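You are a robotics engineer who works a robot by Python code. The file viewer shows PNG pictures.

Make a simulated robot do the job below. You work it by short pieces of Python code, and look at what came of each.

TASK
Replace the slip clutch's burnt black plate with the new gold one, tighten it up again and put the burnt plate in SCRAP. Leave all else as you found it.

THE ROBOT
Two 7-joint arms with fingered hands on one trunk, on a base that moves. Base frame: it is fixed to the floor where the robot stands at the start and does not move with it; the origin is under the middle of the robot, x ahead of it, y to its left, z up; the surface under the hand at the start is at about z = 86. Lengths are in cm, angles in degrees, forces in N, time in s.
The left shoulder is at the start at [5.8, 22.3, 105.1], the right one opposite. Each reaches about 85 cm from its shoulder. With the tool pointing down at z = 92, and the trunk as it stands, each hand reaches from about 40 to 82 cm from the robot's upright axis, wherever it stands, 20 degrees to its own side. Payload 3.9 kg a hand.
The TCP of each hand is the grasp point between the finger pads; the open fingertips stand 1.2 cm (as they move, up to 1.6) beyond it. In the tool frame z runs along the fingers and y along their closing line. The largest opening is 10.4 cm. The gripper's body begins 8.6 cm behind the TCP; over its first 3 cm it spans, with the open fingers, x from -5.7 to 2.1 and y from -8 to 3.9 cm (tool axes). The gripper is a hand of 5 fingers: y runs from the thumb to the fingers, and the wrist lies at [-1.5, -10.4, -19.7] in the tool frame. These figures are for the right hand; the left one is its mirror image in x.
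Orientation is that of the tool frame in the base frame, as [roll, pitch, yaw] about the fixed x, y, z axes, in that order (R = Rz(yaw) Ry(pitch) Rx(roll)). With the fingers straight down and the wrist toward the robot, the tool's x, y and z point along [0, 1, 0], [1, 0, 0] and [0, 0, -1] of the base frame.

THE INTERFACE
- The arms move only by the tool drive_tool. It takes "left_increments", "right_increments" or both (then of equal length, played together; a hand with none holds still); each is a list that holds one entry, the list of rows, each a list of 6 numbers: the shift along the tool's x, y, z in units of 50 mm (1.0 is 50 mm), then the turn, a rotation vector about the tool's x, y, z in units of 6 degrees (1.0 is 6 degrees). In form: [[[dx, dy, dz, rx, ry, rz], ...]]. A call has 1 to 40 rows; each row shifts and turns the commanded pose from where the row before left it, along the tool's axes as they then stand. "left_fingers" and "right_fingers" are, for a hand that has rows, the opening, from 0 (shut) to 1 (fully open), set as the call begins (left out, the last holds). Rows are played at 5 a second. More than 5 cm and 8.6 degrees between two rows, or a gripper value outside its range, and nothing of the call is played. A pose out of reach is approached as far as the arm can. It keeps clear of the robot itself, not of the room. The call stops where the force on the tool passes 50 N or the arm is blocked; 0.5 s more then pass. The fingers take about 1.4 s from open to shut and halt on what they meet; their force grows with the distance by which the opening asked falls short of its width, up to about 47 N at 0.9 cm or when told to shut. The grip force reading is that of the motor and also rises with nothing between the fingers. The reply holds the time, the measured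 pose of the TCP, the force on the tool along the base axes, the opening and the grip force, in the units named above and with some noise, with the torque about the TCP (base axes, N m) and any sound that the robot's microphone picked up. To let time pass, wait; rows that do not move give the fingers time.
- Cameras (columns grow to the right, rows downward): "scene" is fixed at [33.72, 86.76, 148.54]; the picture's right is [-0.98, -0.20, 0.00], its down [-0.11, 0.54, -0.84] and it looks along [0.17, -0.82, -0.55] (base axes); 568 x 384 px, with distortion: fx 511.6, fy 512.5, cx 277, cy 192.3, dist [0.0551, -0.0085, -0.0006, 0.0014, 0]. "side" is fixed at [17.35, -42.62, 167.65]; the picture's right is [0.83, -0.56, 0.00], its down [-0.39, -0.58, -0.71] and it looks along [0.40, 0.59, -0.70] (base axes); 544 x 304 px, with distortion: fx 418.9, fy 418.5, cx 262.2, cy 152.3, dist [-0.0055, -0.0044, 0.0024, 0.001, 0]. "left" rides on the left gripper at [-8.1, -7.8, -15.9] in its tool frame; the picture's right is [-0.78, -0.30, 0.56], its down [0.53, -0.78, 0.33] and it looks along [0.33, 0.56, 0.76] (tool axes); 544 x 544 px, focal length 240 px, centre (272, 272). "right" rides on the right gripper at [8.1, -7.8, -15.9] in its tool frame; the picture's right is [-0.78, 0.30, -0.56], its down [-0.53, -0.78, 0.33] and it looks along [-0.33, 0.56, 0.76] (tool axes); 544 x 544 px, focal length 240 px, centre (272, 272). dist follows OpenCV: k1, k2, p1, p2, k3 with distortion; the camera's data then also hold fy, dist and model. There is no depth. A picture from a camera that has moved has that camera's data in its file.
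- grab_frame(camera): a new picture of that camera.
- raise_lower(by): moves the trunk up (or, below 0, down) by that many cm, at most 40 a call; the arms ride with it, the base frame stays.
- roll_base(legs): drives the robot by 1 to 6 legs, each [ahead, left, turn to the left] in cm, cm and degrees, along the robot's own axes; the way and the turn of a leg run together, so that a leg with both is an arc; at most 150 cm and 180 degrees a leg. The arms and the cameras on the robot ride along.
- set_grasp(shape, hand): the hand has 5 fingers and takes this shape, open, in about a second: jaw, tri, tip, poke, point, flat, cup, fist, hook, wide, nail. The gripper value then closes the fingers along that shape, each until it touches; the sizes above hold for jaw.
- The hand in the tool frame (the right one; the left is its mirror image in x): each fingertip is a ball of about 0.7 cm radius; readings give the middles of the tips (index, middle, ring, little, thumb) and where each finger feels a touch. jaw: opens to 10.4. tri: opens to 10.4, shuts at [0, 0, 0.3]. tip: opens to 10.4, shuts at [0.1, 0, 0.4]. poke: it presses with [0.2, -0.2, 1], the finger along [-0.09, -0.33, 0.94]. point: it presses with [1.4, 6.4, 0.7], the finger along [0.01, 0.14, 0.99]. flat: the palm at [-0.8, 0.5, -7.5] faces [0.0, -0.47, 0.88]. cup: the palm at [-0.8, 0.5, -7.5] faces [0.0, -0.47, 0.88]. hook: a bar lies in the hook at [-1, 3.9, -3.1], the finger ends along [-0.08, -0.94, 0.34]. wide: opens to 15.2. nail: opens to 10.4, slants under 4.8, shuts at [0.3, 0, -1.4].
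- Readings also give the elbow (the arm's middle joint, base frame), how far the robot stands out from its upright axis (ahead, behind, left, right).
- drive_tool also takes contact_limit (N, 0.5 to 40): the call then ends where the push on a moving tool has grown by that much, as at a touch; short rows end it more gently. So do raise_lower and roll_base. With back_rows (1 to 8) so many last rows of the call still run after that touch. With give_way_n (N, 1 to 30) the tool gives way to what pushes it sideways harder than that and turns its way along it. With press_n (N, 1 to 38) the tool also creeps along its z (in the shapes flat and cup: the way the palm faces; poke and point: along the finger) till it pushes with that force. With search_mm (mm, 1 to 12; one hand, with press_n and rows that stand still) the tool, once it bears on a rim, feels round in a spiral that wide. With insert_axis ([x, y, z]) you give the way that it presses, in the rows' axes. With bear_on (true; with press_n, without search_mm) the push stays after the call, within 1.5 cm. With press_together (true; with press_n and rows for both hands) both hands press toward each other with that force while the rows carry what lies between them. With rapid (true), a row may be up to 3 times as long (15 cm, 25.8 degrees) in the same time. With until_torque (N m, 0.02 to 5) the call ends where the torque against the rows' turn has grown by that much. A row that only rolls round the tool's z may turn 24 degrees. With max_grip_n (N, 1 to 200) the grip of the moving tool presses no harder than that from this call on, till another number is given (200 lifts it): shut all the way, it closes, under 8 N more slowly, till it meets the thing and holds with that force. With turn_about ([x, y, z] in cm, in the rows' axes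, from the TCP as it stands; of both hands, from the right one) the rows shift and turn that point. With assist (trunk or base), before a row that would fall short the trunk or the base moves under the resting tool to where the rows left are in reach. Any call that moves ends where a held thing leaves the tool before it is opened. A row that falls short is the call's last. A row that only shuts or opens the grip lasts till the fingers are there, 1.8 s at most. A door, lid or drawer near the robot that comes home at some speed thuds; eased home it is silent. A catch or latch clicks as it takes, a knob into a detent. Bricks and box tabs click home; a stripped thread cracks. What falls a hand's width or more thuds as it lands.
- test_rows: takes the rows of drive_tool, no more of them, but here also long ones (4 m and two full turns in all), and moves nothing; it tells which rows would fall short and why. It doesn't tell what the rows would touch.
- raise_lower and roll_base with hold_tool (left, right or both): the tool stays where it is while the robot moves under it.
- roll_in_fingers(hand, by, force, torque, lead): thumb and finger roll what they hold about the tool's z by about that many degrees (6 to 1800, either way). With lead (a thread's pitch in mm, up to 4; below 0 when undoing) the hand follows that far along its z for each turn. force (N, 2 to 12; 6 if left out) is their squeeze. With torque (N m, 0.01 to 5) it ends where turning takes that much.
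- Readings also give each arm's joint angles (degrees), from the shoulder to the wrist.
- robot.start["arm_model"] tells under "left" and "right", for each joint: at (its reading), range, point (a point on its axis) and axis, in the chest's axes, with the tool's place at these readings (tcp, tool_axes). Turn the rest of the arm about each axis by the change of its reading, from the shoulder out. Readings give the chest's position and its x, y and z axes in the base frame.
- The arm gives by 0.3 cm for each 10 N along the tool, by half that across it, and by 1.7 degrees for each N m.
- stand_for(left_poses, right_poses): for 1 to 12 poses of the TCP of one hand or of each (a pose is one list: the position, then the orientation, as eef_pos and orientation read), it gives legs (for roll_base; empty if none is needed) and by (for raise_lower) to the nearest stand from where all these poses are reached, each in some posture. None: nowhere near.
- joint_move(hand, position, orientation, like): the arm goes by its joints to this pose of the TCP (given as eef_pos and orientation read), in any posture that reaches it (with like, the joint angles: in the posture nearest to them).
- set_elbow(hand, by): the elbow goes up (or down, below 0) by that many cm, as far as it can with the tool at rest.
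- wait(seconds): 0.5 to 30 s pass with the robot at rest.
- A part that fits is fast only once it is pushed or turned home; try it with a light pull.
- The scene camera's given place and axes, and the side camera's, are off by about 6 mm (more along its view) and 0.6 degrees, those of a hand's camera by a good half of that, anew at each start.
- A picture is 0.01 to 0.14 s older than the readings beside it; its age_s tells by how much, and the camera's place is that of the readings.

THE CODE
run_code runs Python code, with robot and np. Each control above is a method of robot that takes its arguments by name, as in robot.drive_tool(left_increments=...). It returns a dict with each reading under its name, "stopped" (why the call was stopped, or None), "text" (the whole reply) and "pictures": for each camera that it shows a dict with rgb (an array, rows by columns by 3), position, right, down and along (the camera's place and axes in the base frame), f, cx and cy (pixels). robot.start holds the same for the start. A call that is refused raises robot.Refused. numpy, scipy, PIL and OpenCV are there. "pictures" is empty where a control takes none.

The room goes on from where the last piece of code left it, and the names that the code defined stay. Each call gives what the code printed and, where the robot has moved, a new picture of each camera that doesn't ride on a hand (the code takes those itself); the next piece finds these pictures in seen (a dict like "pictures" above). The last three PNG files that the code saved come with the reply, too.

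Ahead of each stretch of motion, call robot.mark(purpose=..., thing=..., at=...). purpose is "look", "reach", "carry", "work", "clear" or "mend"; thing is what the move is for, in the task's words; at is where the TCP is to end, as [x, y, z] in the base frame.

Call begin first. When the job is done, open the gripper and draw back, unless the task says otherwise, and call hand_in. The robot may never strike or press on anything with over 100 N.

Request:
begin()

```text
The code runs in /workdir/runs/start0.
clock: 0.0
left_eef_pos: [41.91, 36.97, 109.99]
left_orientation: [-180.0, -0.1, 90.0]
left_force: [-0.5, -0.4, 0.0]
left_torque: [-0.03, -0.01, 0.02]
left_finger_gap: 10.36
left_grasp_force: 0.1
left_shape: jaw
left_fingertips: [[-0.56, 5.77, 0.34], [1.07, 5.86, 0.36], [2.8, 5.92, -0.05], [4.32, 5.68, -1.88], [0.05, -5.84, 0.16]]
left_joint angles: [93.9, 66.3, -28.2, 110.9, 81.7, -115.3, 33.8]
left_elbow: [20.04, 52.12, 105.34]
right_eef_pos: [52.15, -1.58, 109.25]
right_orientation: [-179.9, 0.1, 90.0]
right_force: [0.2, -0.5, 0.2]
right_torque: [-0.02, 0.01, -0.06]
right_finger_gap: 10.35
right_grasp_force: 0.0
right_shape: jaw
right_fingertips: [[0.61, 5.8, 0.21], [-1.18, 5.88, 0.4], [-2.8, 5.93, 0.0], [-4.3, 5.67, -1.88], [0.01, -5.89, 0.22]]
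right_joint angles: [114.3, 15.0, -64.0, 90.6, -112.5, 108.7, -113.2]
right_elbow: [36.53, -29.12, 113.93]
trunk travel left (down, up): [-17.5, 21.6]
robot x, y, heading: [-0.0, 0.05, 0.0]
stands out: [59.9, 42.4, 59.8, 36.1]
chest position: [2.04, 0.15, 105.73]
chest axes: [[0.9857, -0.0003, -0.1683], [0.0, 1.0, -0.0016], [0.1683, 0.0016, 0.9857]]
at 0 s; pictures: scene, side
```

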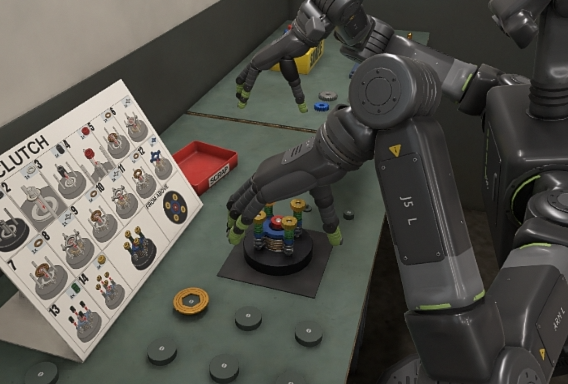

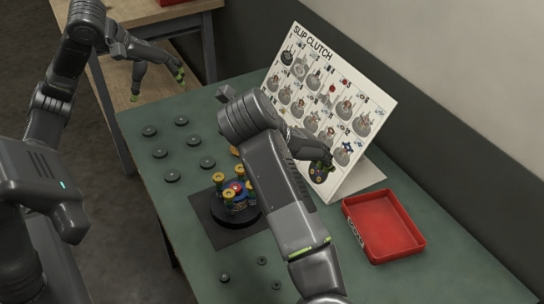

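```python
from PIL import Image
import cv2
print(robot.start.keys())
def save(p,name,scale=1,crop=None):
    im=Image.fromarray(p['rgb'].astype(np.uint8))
    if crop: im=im.crop(crop)
    if scale!=1: im=im.resize((int(im.width*scale),int(im.height*scale)),Image.LANCZOS)
    im.save(name)
P={}
for c in ['scene','side','left','right']:
    r=robot.grab_frame(camera=c)
    P[c]=r['pictures'][c]
    print(c,{k:v for k,v in P[c].items() if k!='rgb'})
save(P['left'],'l.png',2)
save(P['right'],'r.png',2)
save(P['scene'],'s.png',4,(0,70,350,384))
```

```text
dict_keys(['stopped', 'text', 'clock', 'left_eef_pos', 'left_orientation', 'left_force', 'left_torque', 'left_finger_gap', 'left_grasp_force', 'left_shape', 'left_fingertips', 'left_joint angles', 'left_elbow', 'right_eef_pos', 'right_orientation', 'right_force', 'right_torque', 'right_finger_gap', 'right_grasp_force', 'right_shape', 'right_fingertips', 'right_joint angles', 'right_elbow', 'trunk travel left (down, up)', 'robot x, y, heading', 'stands out', 'chest position', 'chest axes', 'pictures', 'arm_model'])
scene {'position': array([ 33.72,  86.76, 148.54]), 'right': array([-0.98  , -0.1991,  0.    ]), 'down': array([-0.1094,  0.5382, -0.8357]), 'along': array([ 0.1664, -0.8189, -0.5492]), 'f': 511.6, 'cx': 277.0, 'cy': 192.3, 'fy': 512.5, 'dist': array([ 0.0551, -0.0085, -0.0006,  0.0014,  0.    ]), 'model': 'radial', 'age_s': 0.04}
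side {'position': array([ 17.35, -42.62, 167.65]), 'right': array([ 0.8302, -0.5575,  0.    ]), 'down': array([-0.3899, -0.5805, -0.7149]), 'along': array([ 0.3986,  0.5935, -0.6993]), 'f': 418.9, 'cx': 262.2, 'cy': 152.3, 'fy': 418.5, 'dist': array([-0.0055, -0.0044,  0.0024,  0.001 ,  0.    ]), 'model': 'radial', 'age_s': 0.047}
left {'position': array([ 34.34,  28.72, 126.04]), 'right': array([-0.2943, -0.7765, -0.5572]), 'down': array([-0.7771,  0.5338, -0.3333]), 'along': array([ 0.5563,  0.3349, -0.7605]), 'f': 239.6, 'cx': 272.0, 'cy': 272.0, 'age_s': 0.048}
right {'position': array([ 44.45,   6.55, 125.13]), 'right': array([ 0.2983, -0.775 ,  0.5572]), 'down': array([-0.7772, -0.5361, -0.3295]), 'along': array([ 0.554 , -0.3348, -0.7623]), 'f': 239.6, 'cx': 272.0, 'cy': 272.0, 'age_s': 0.053}
at 0 s; pictures: l.png, r.png, s.png
```

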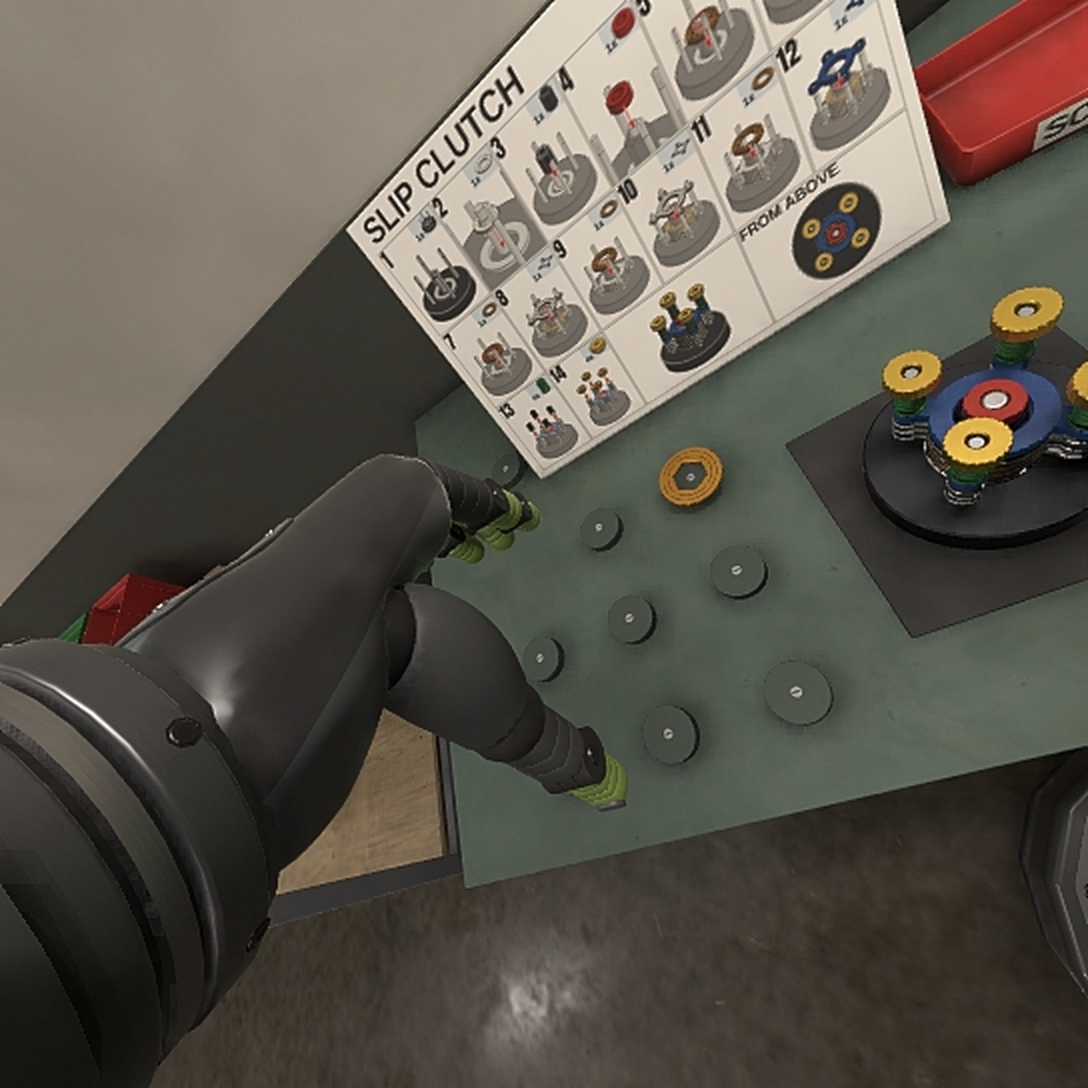

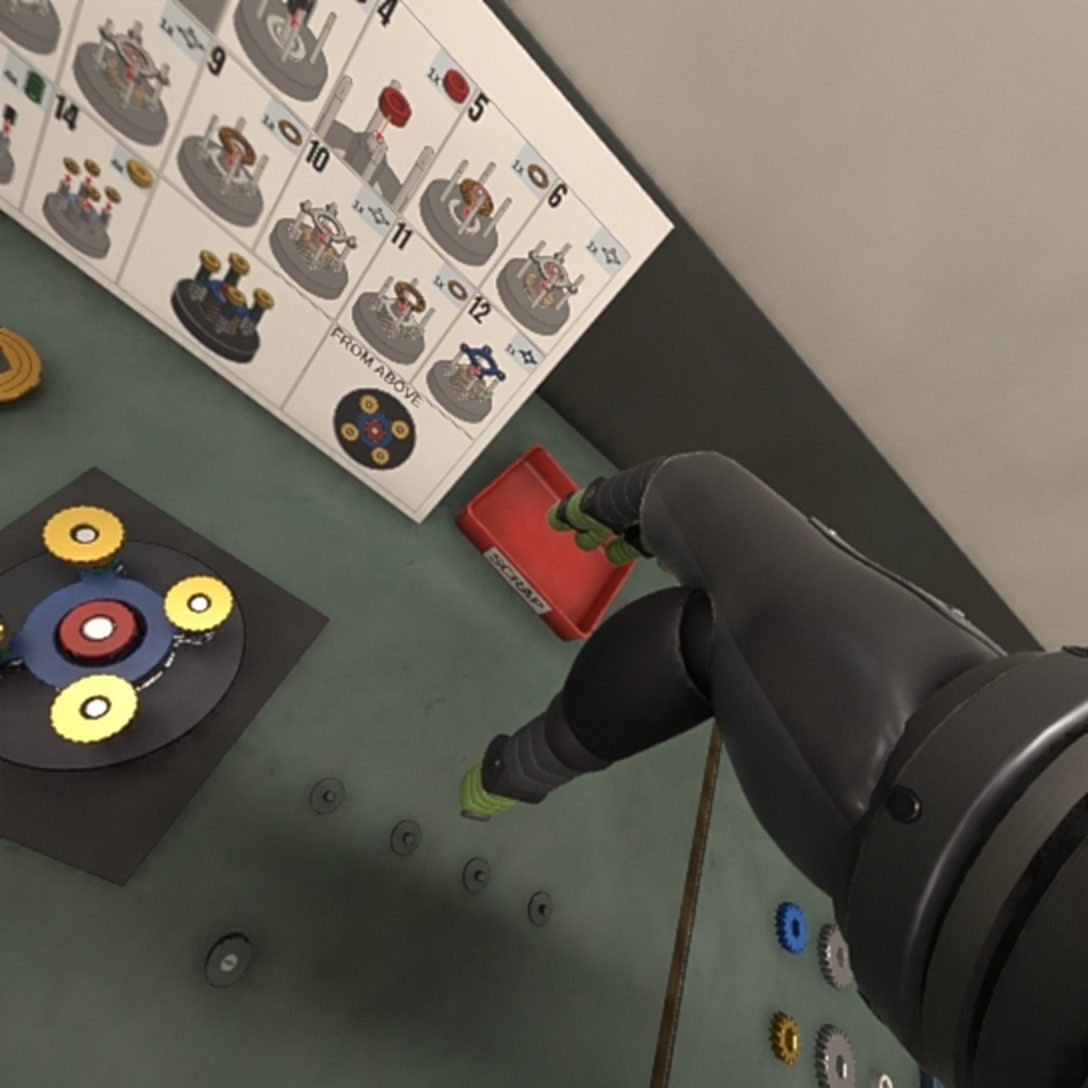

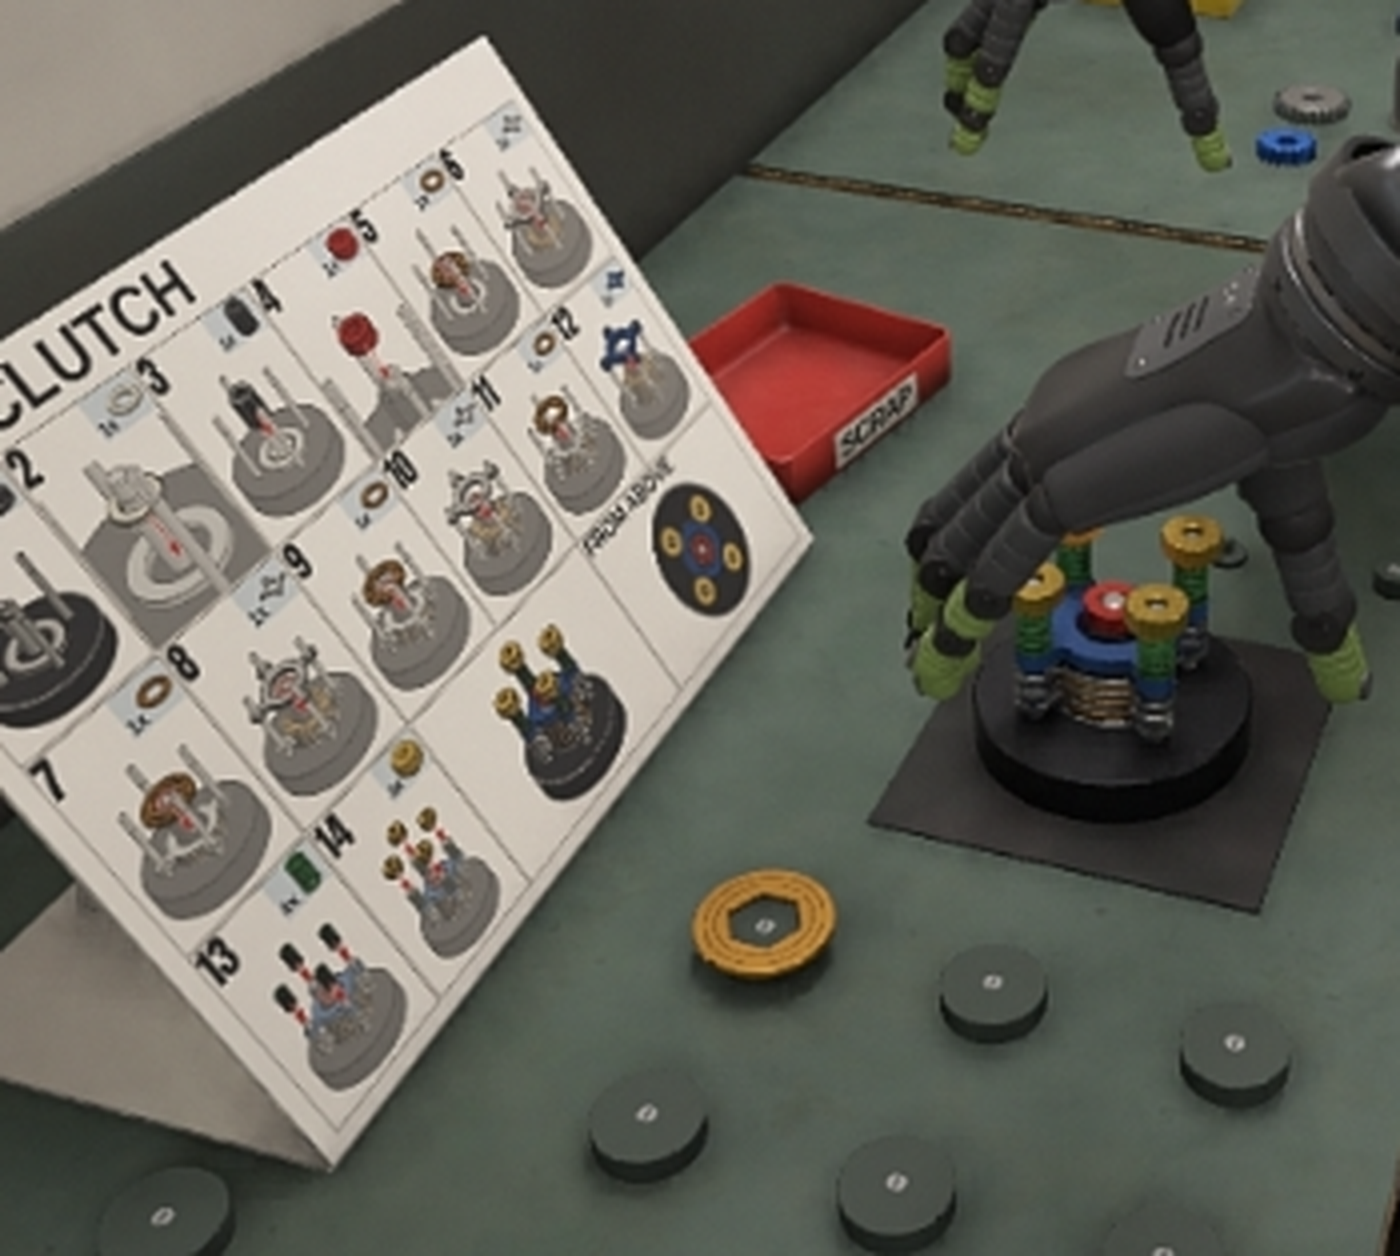

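```python
def grab(c,n=6):
    ims=[]
    for i in range(n):
        p=robot.grab_frame(camera=c)['pictures'][c]
        ims.append(p['rgb'].astype(float))
    q=dict(p); q['rgb']=np.mean(ims,0)
    return q
def save(p,name,scale=1,crop=None,gamma=1.0):
    a=np.clip(p['rgb'].astype(float),0,255)
    if gamma!=1: a=255*(a/255)**gamma
    im=Image.fromarray(a.round().astype(np.uint8))
    if crop: im=im.crop(crop)
    if scale!=1: im=im.resize((int(im.width*scale),int(im.height*scale)),Image.BICUBIC)
    im.save(name)
P0={c:grab(c,8) for c in ['scene','side','left','right']}
save(P0['scene'],'a.png',10,(230,185,330,285),0.7)
save(P0['side'],'b.png',10,(190,145,290,245),0.7)
save(P0['left'],'c.png',8,(414,135,544,285),0.7)
print(robot.grab_frame(camera='scene')['text'])
```

```text
taken
at 0 s; pictures: a.png, b.png, c.png
```

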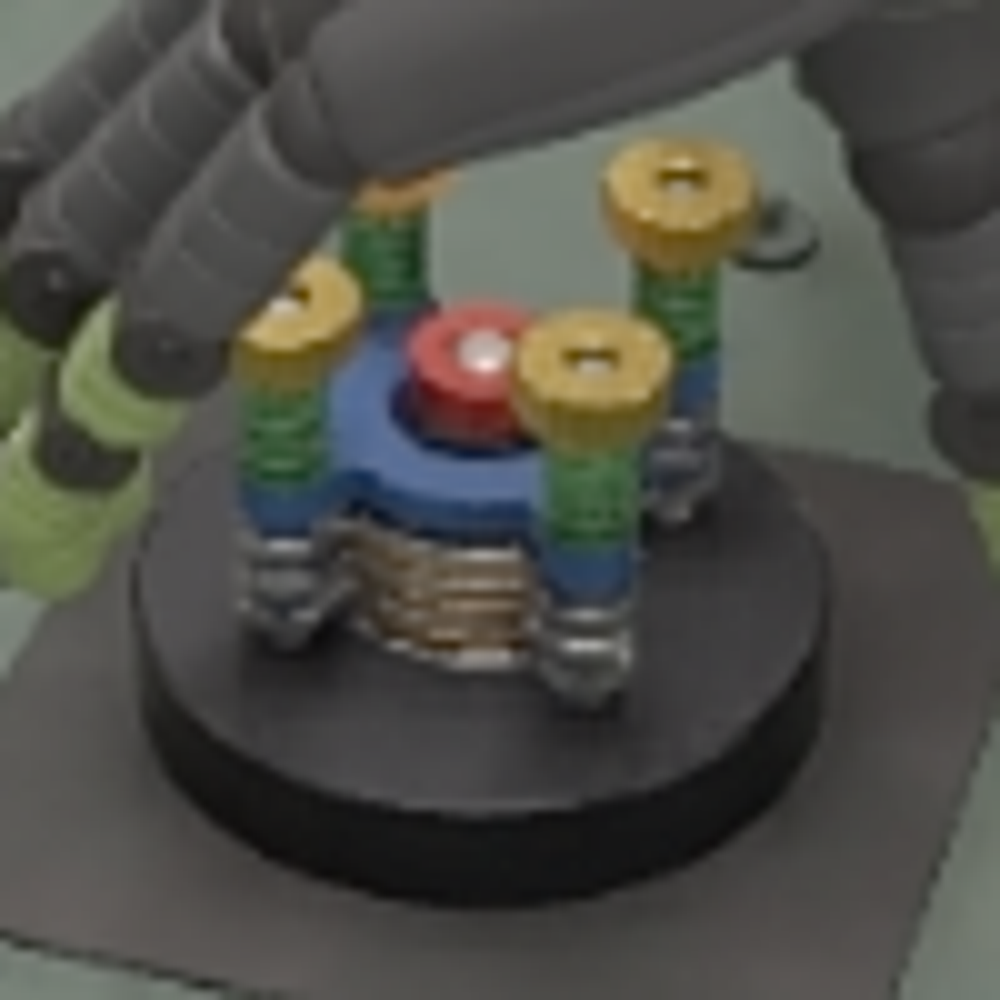

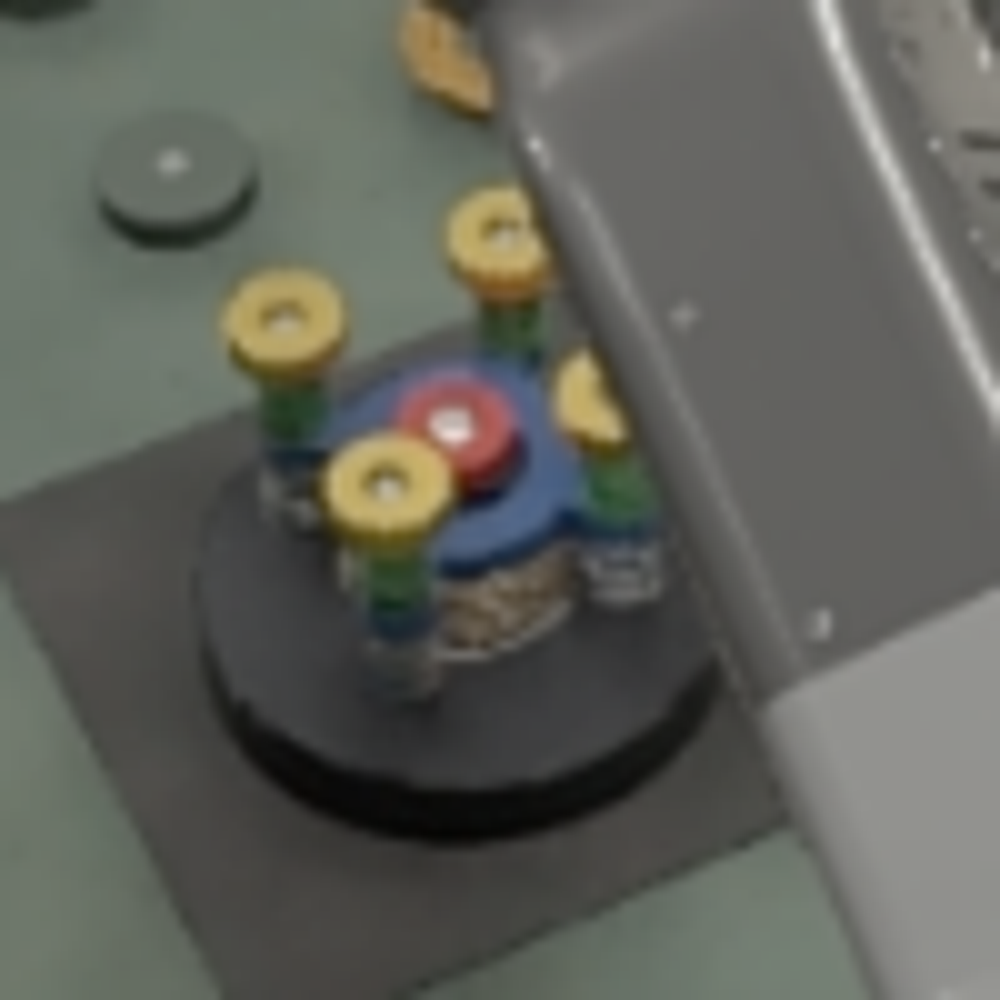

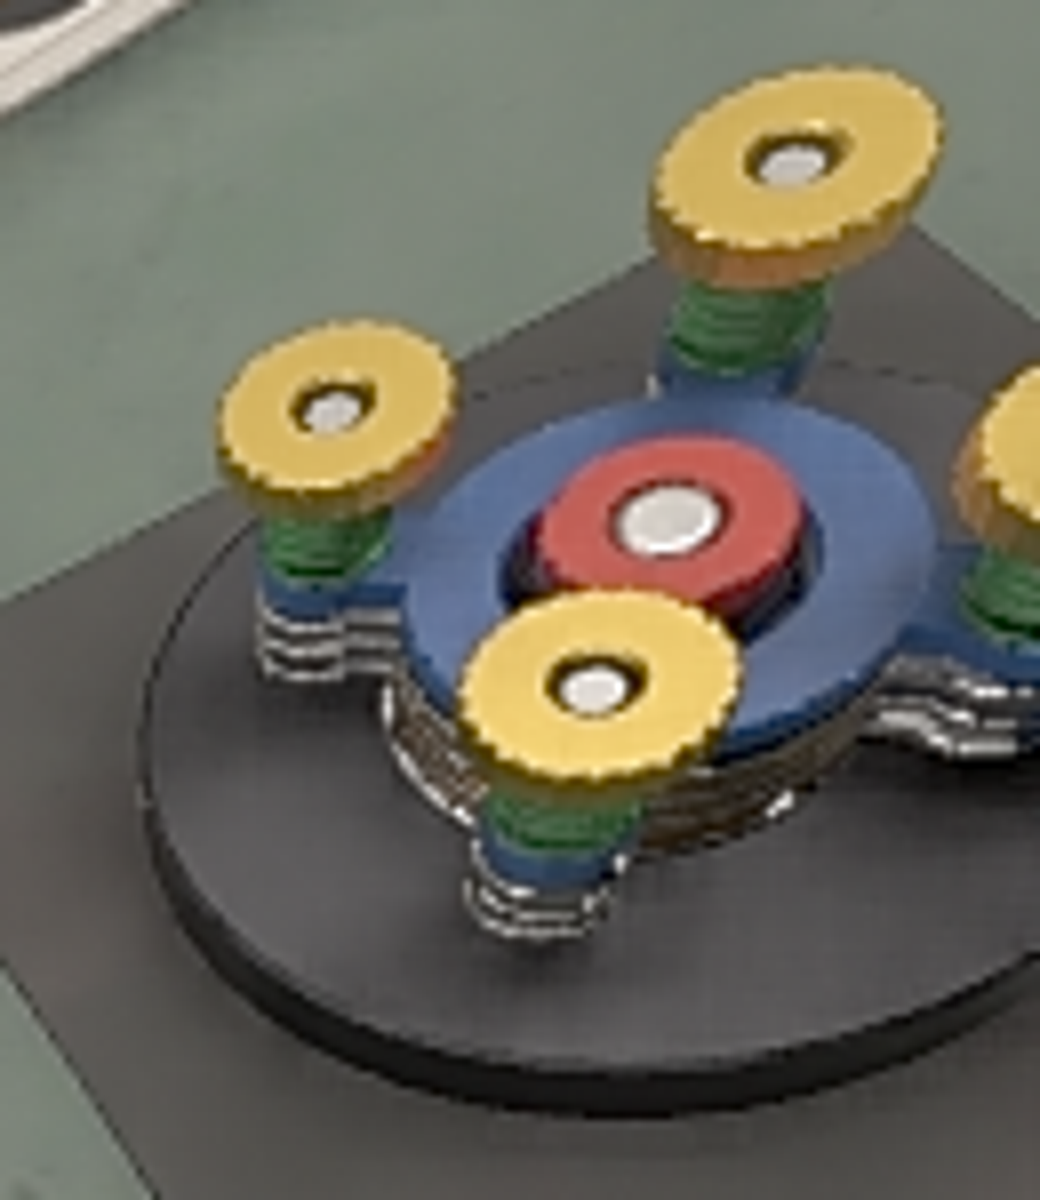

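```python
def ray(p,u,v):
    K=np.array([[p['f'],0,p['cx']],[0,p.get('fy',p['f']),p['cy']],[0,0,1]])
    d=p.get('dist',np.zeros(5))
    x,y=cv2.undistortPoints(np.array([[[u,v]]],float),K,np.array(d,float))[0,0]
    r=x*np.array(p['right'])+y*np.array(p['down'])+np.array(p['along'])
    return np.array(p['position'],float),r/np.linalg.norm(r)
def proj(p,X):
    X=np.atleast_2d(X).astype(float)-p['position']
    c=np.stack([X@p['right'],X@p['down'],X@p['along']],1)
    K=np.array([[p['f'],0,p['cx']],[0,p.get('fy',p['f']),p['cy']],[0,0,1]])
    uv,_=cv2.projectPoints(c,np.zeros(3),np.zeros(3),K,np.array(p.get('dist',np.zeros(5)),float))
    return uv[:,0]
def onz(p,u,v,z):
    o,r=ray(p,u,v); return o+r*(z-o[2])/r[2]
def tri(obs):
    A=np.zeros((3,3));b=np.zeros(3)
    for p,u,v in obs:
        o,r=ray(p,u,v);M=np.eye(3)-np.outer(r,r);A+=M;b+=M@o
    X=np.linalg.solve(A,b)
    return X,[np.round(proj(p,X)[0]-[u,v],1) for p,u,v in obs]
save(P0['right'],'a.png',4,(0,0,340,270),0.9)
save(P0['left'],'b.png',4.5,(170,0,480,245),0.9)
save(P0['right'],'c.png',4,(0,225,300,510),0.7)
```

```text
at 0 s; pictures: a.png, b.png, c.png
```

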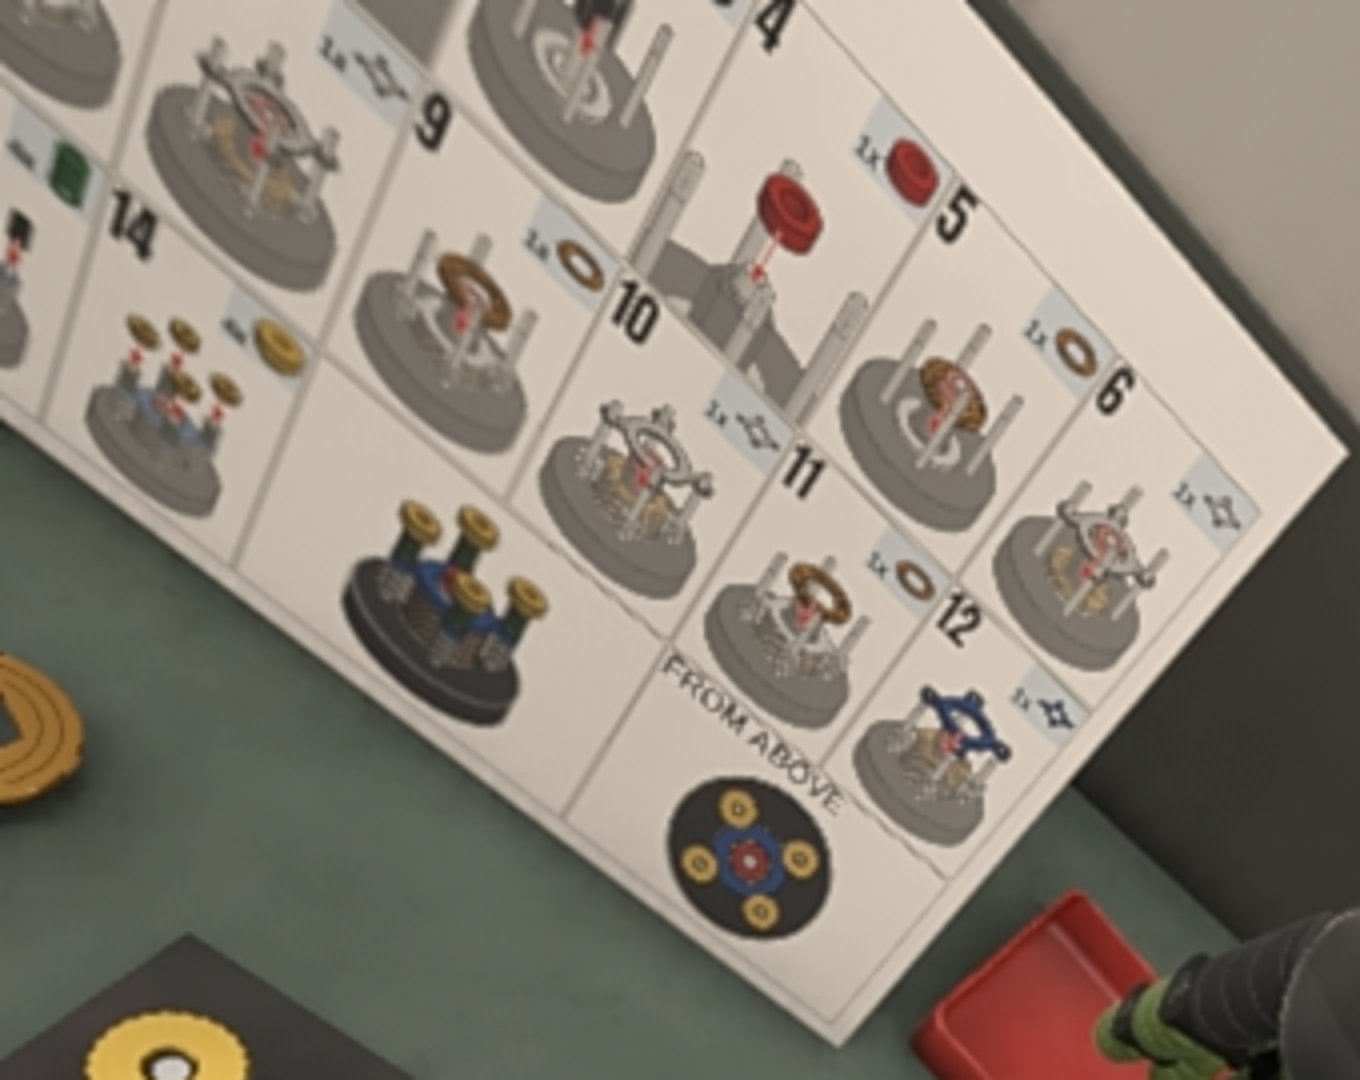

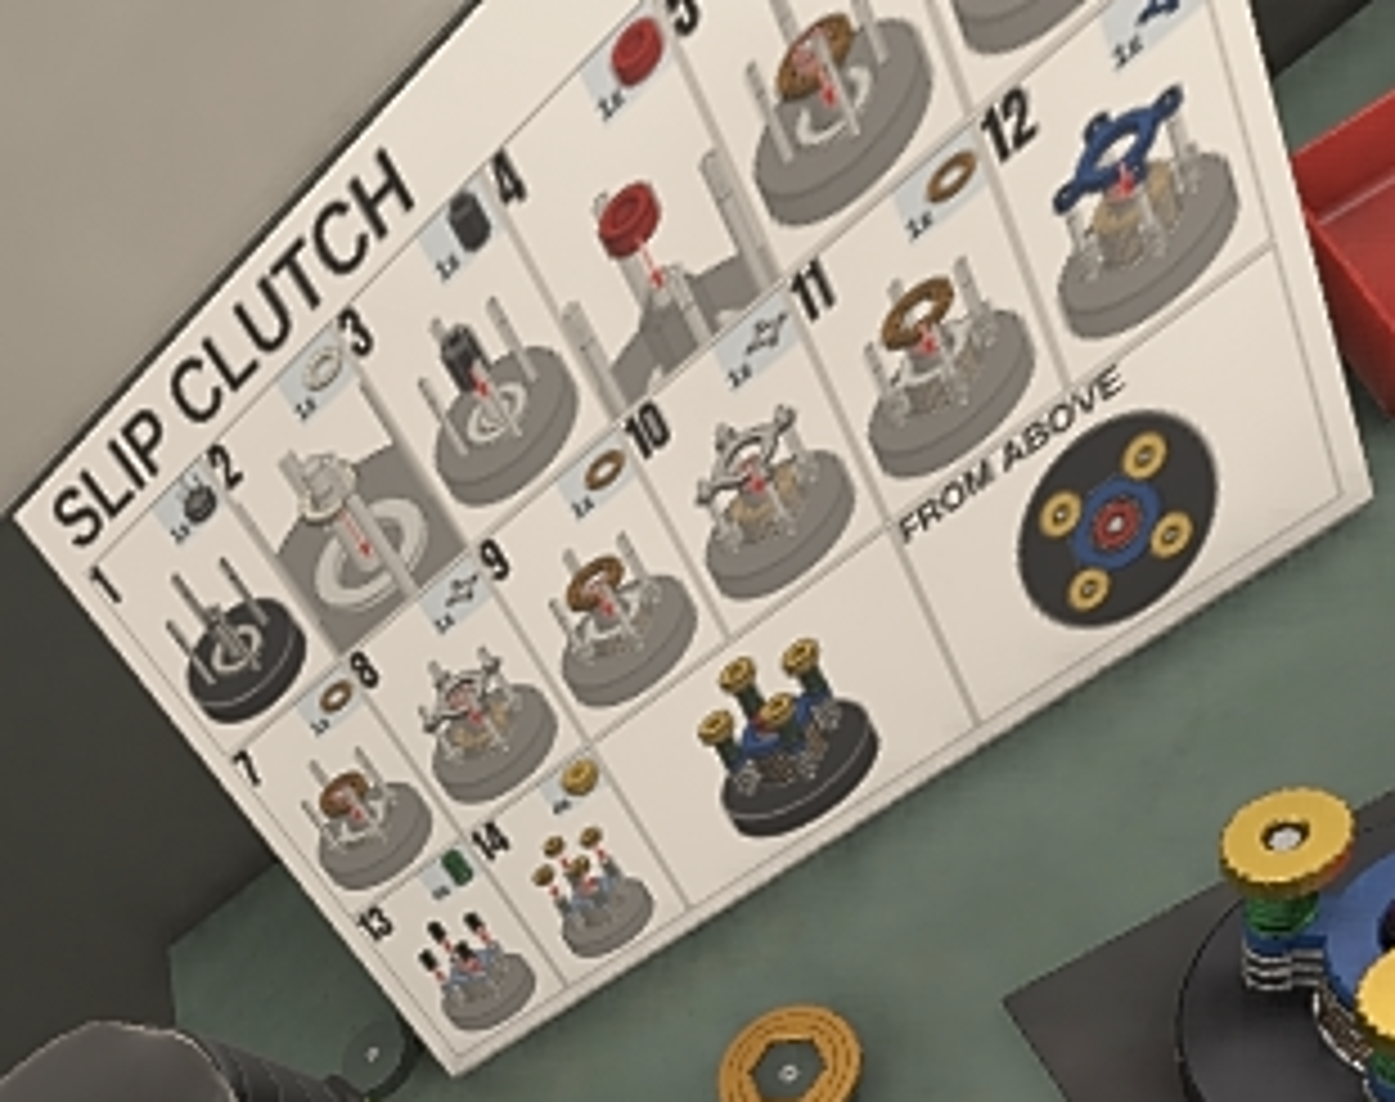

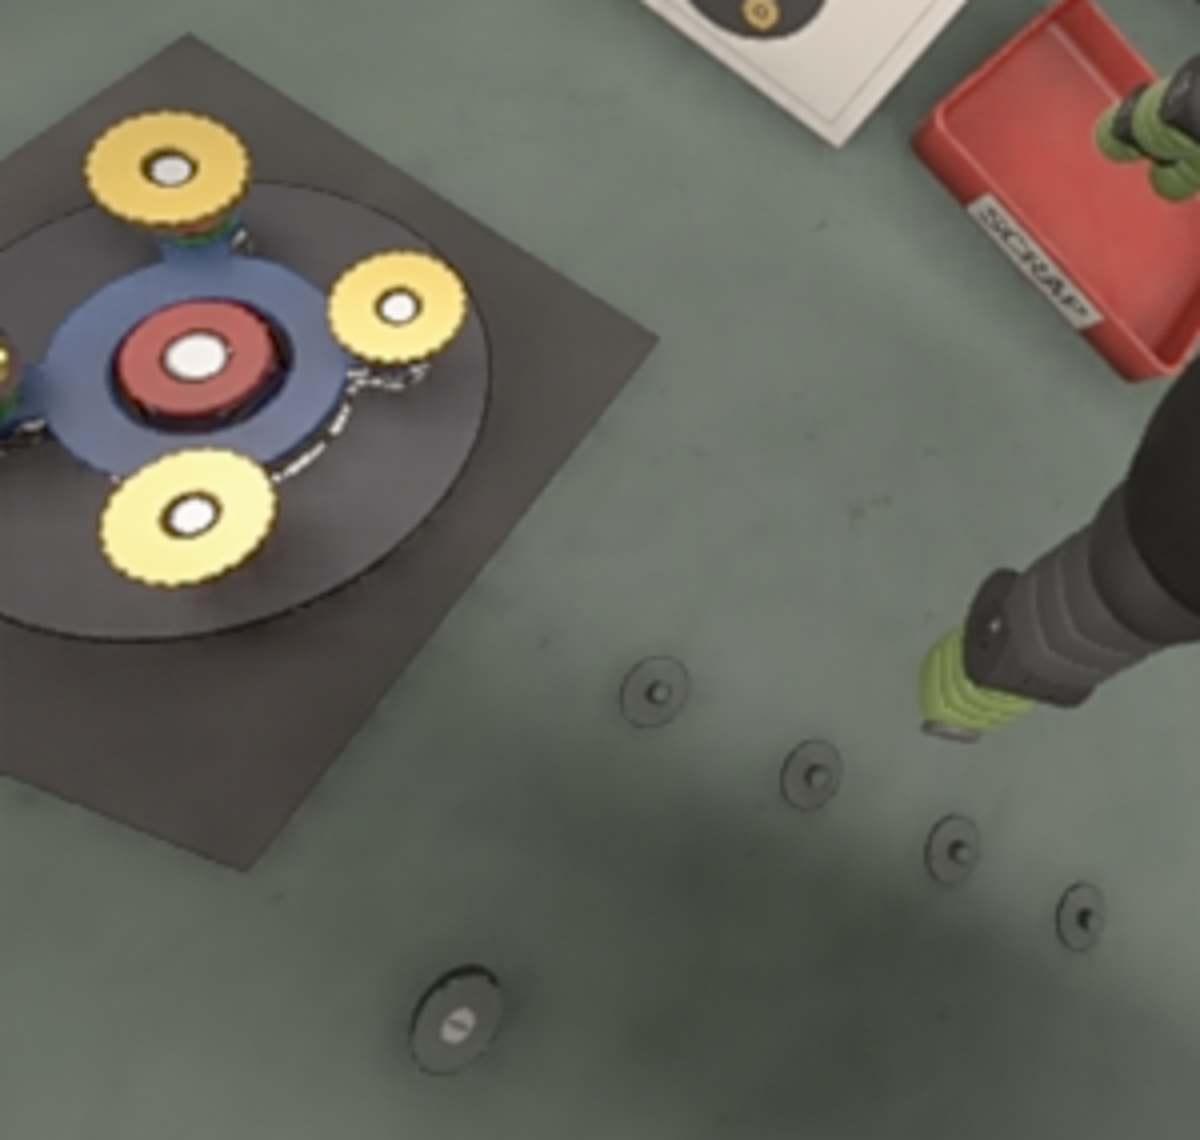

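```python
def grid(p,name,scale,crop,gamma=0.8,step=10):
    from PIL import ImageDraw
    a=255*(np.clip(p['rgb'].astype(float),0,255)/255)**gamma
    im=Image.fromarray(a.round().astype(np.uint8)).crop(crop)
    im=im.resize((int(im.width*scale),int(im.height*scale)),Image.BICUBIC)
    d=ImageDraw.Draw(im)
    for u in range((crop[0]//step+1)*step,crop[2],step):
        d.line([((u-crop[0])*scale,0),((u-crop[0])*scale,8)],fill=(255,255,0)); d.text(((u-crop[0])*scale+2,8),str(u),fill=(255,255,0))
    for v in range((crop[1]//step+1)*step,crop[3],step):
        d.line([(0,(v-crop[1])*scale),(8,(v-crop[1])*scale)],fill=(255,255,0)); d.text((10,(v-crop[1])*scale-4),str(v),fill=(255,255,0))
    im.save(name); return im
grid(P0['left'],'a.png',5,(230,200,480,400),step=20)
grid(P0['side'],'b.png',5,(110,100,330,304),step=20)
grid(P0['scene'],'c.png',4,(20,170,380,384),step=20)
```

```text
at 0 s; pictures: a.png, b.png, c.png
```

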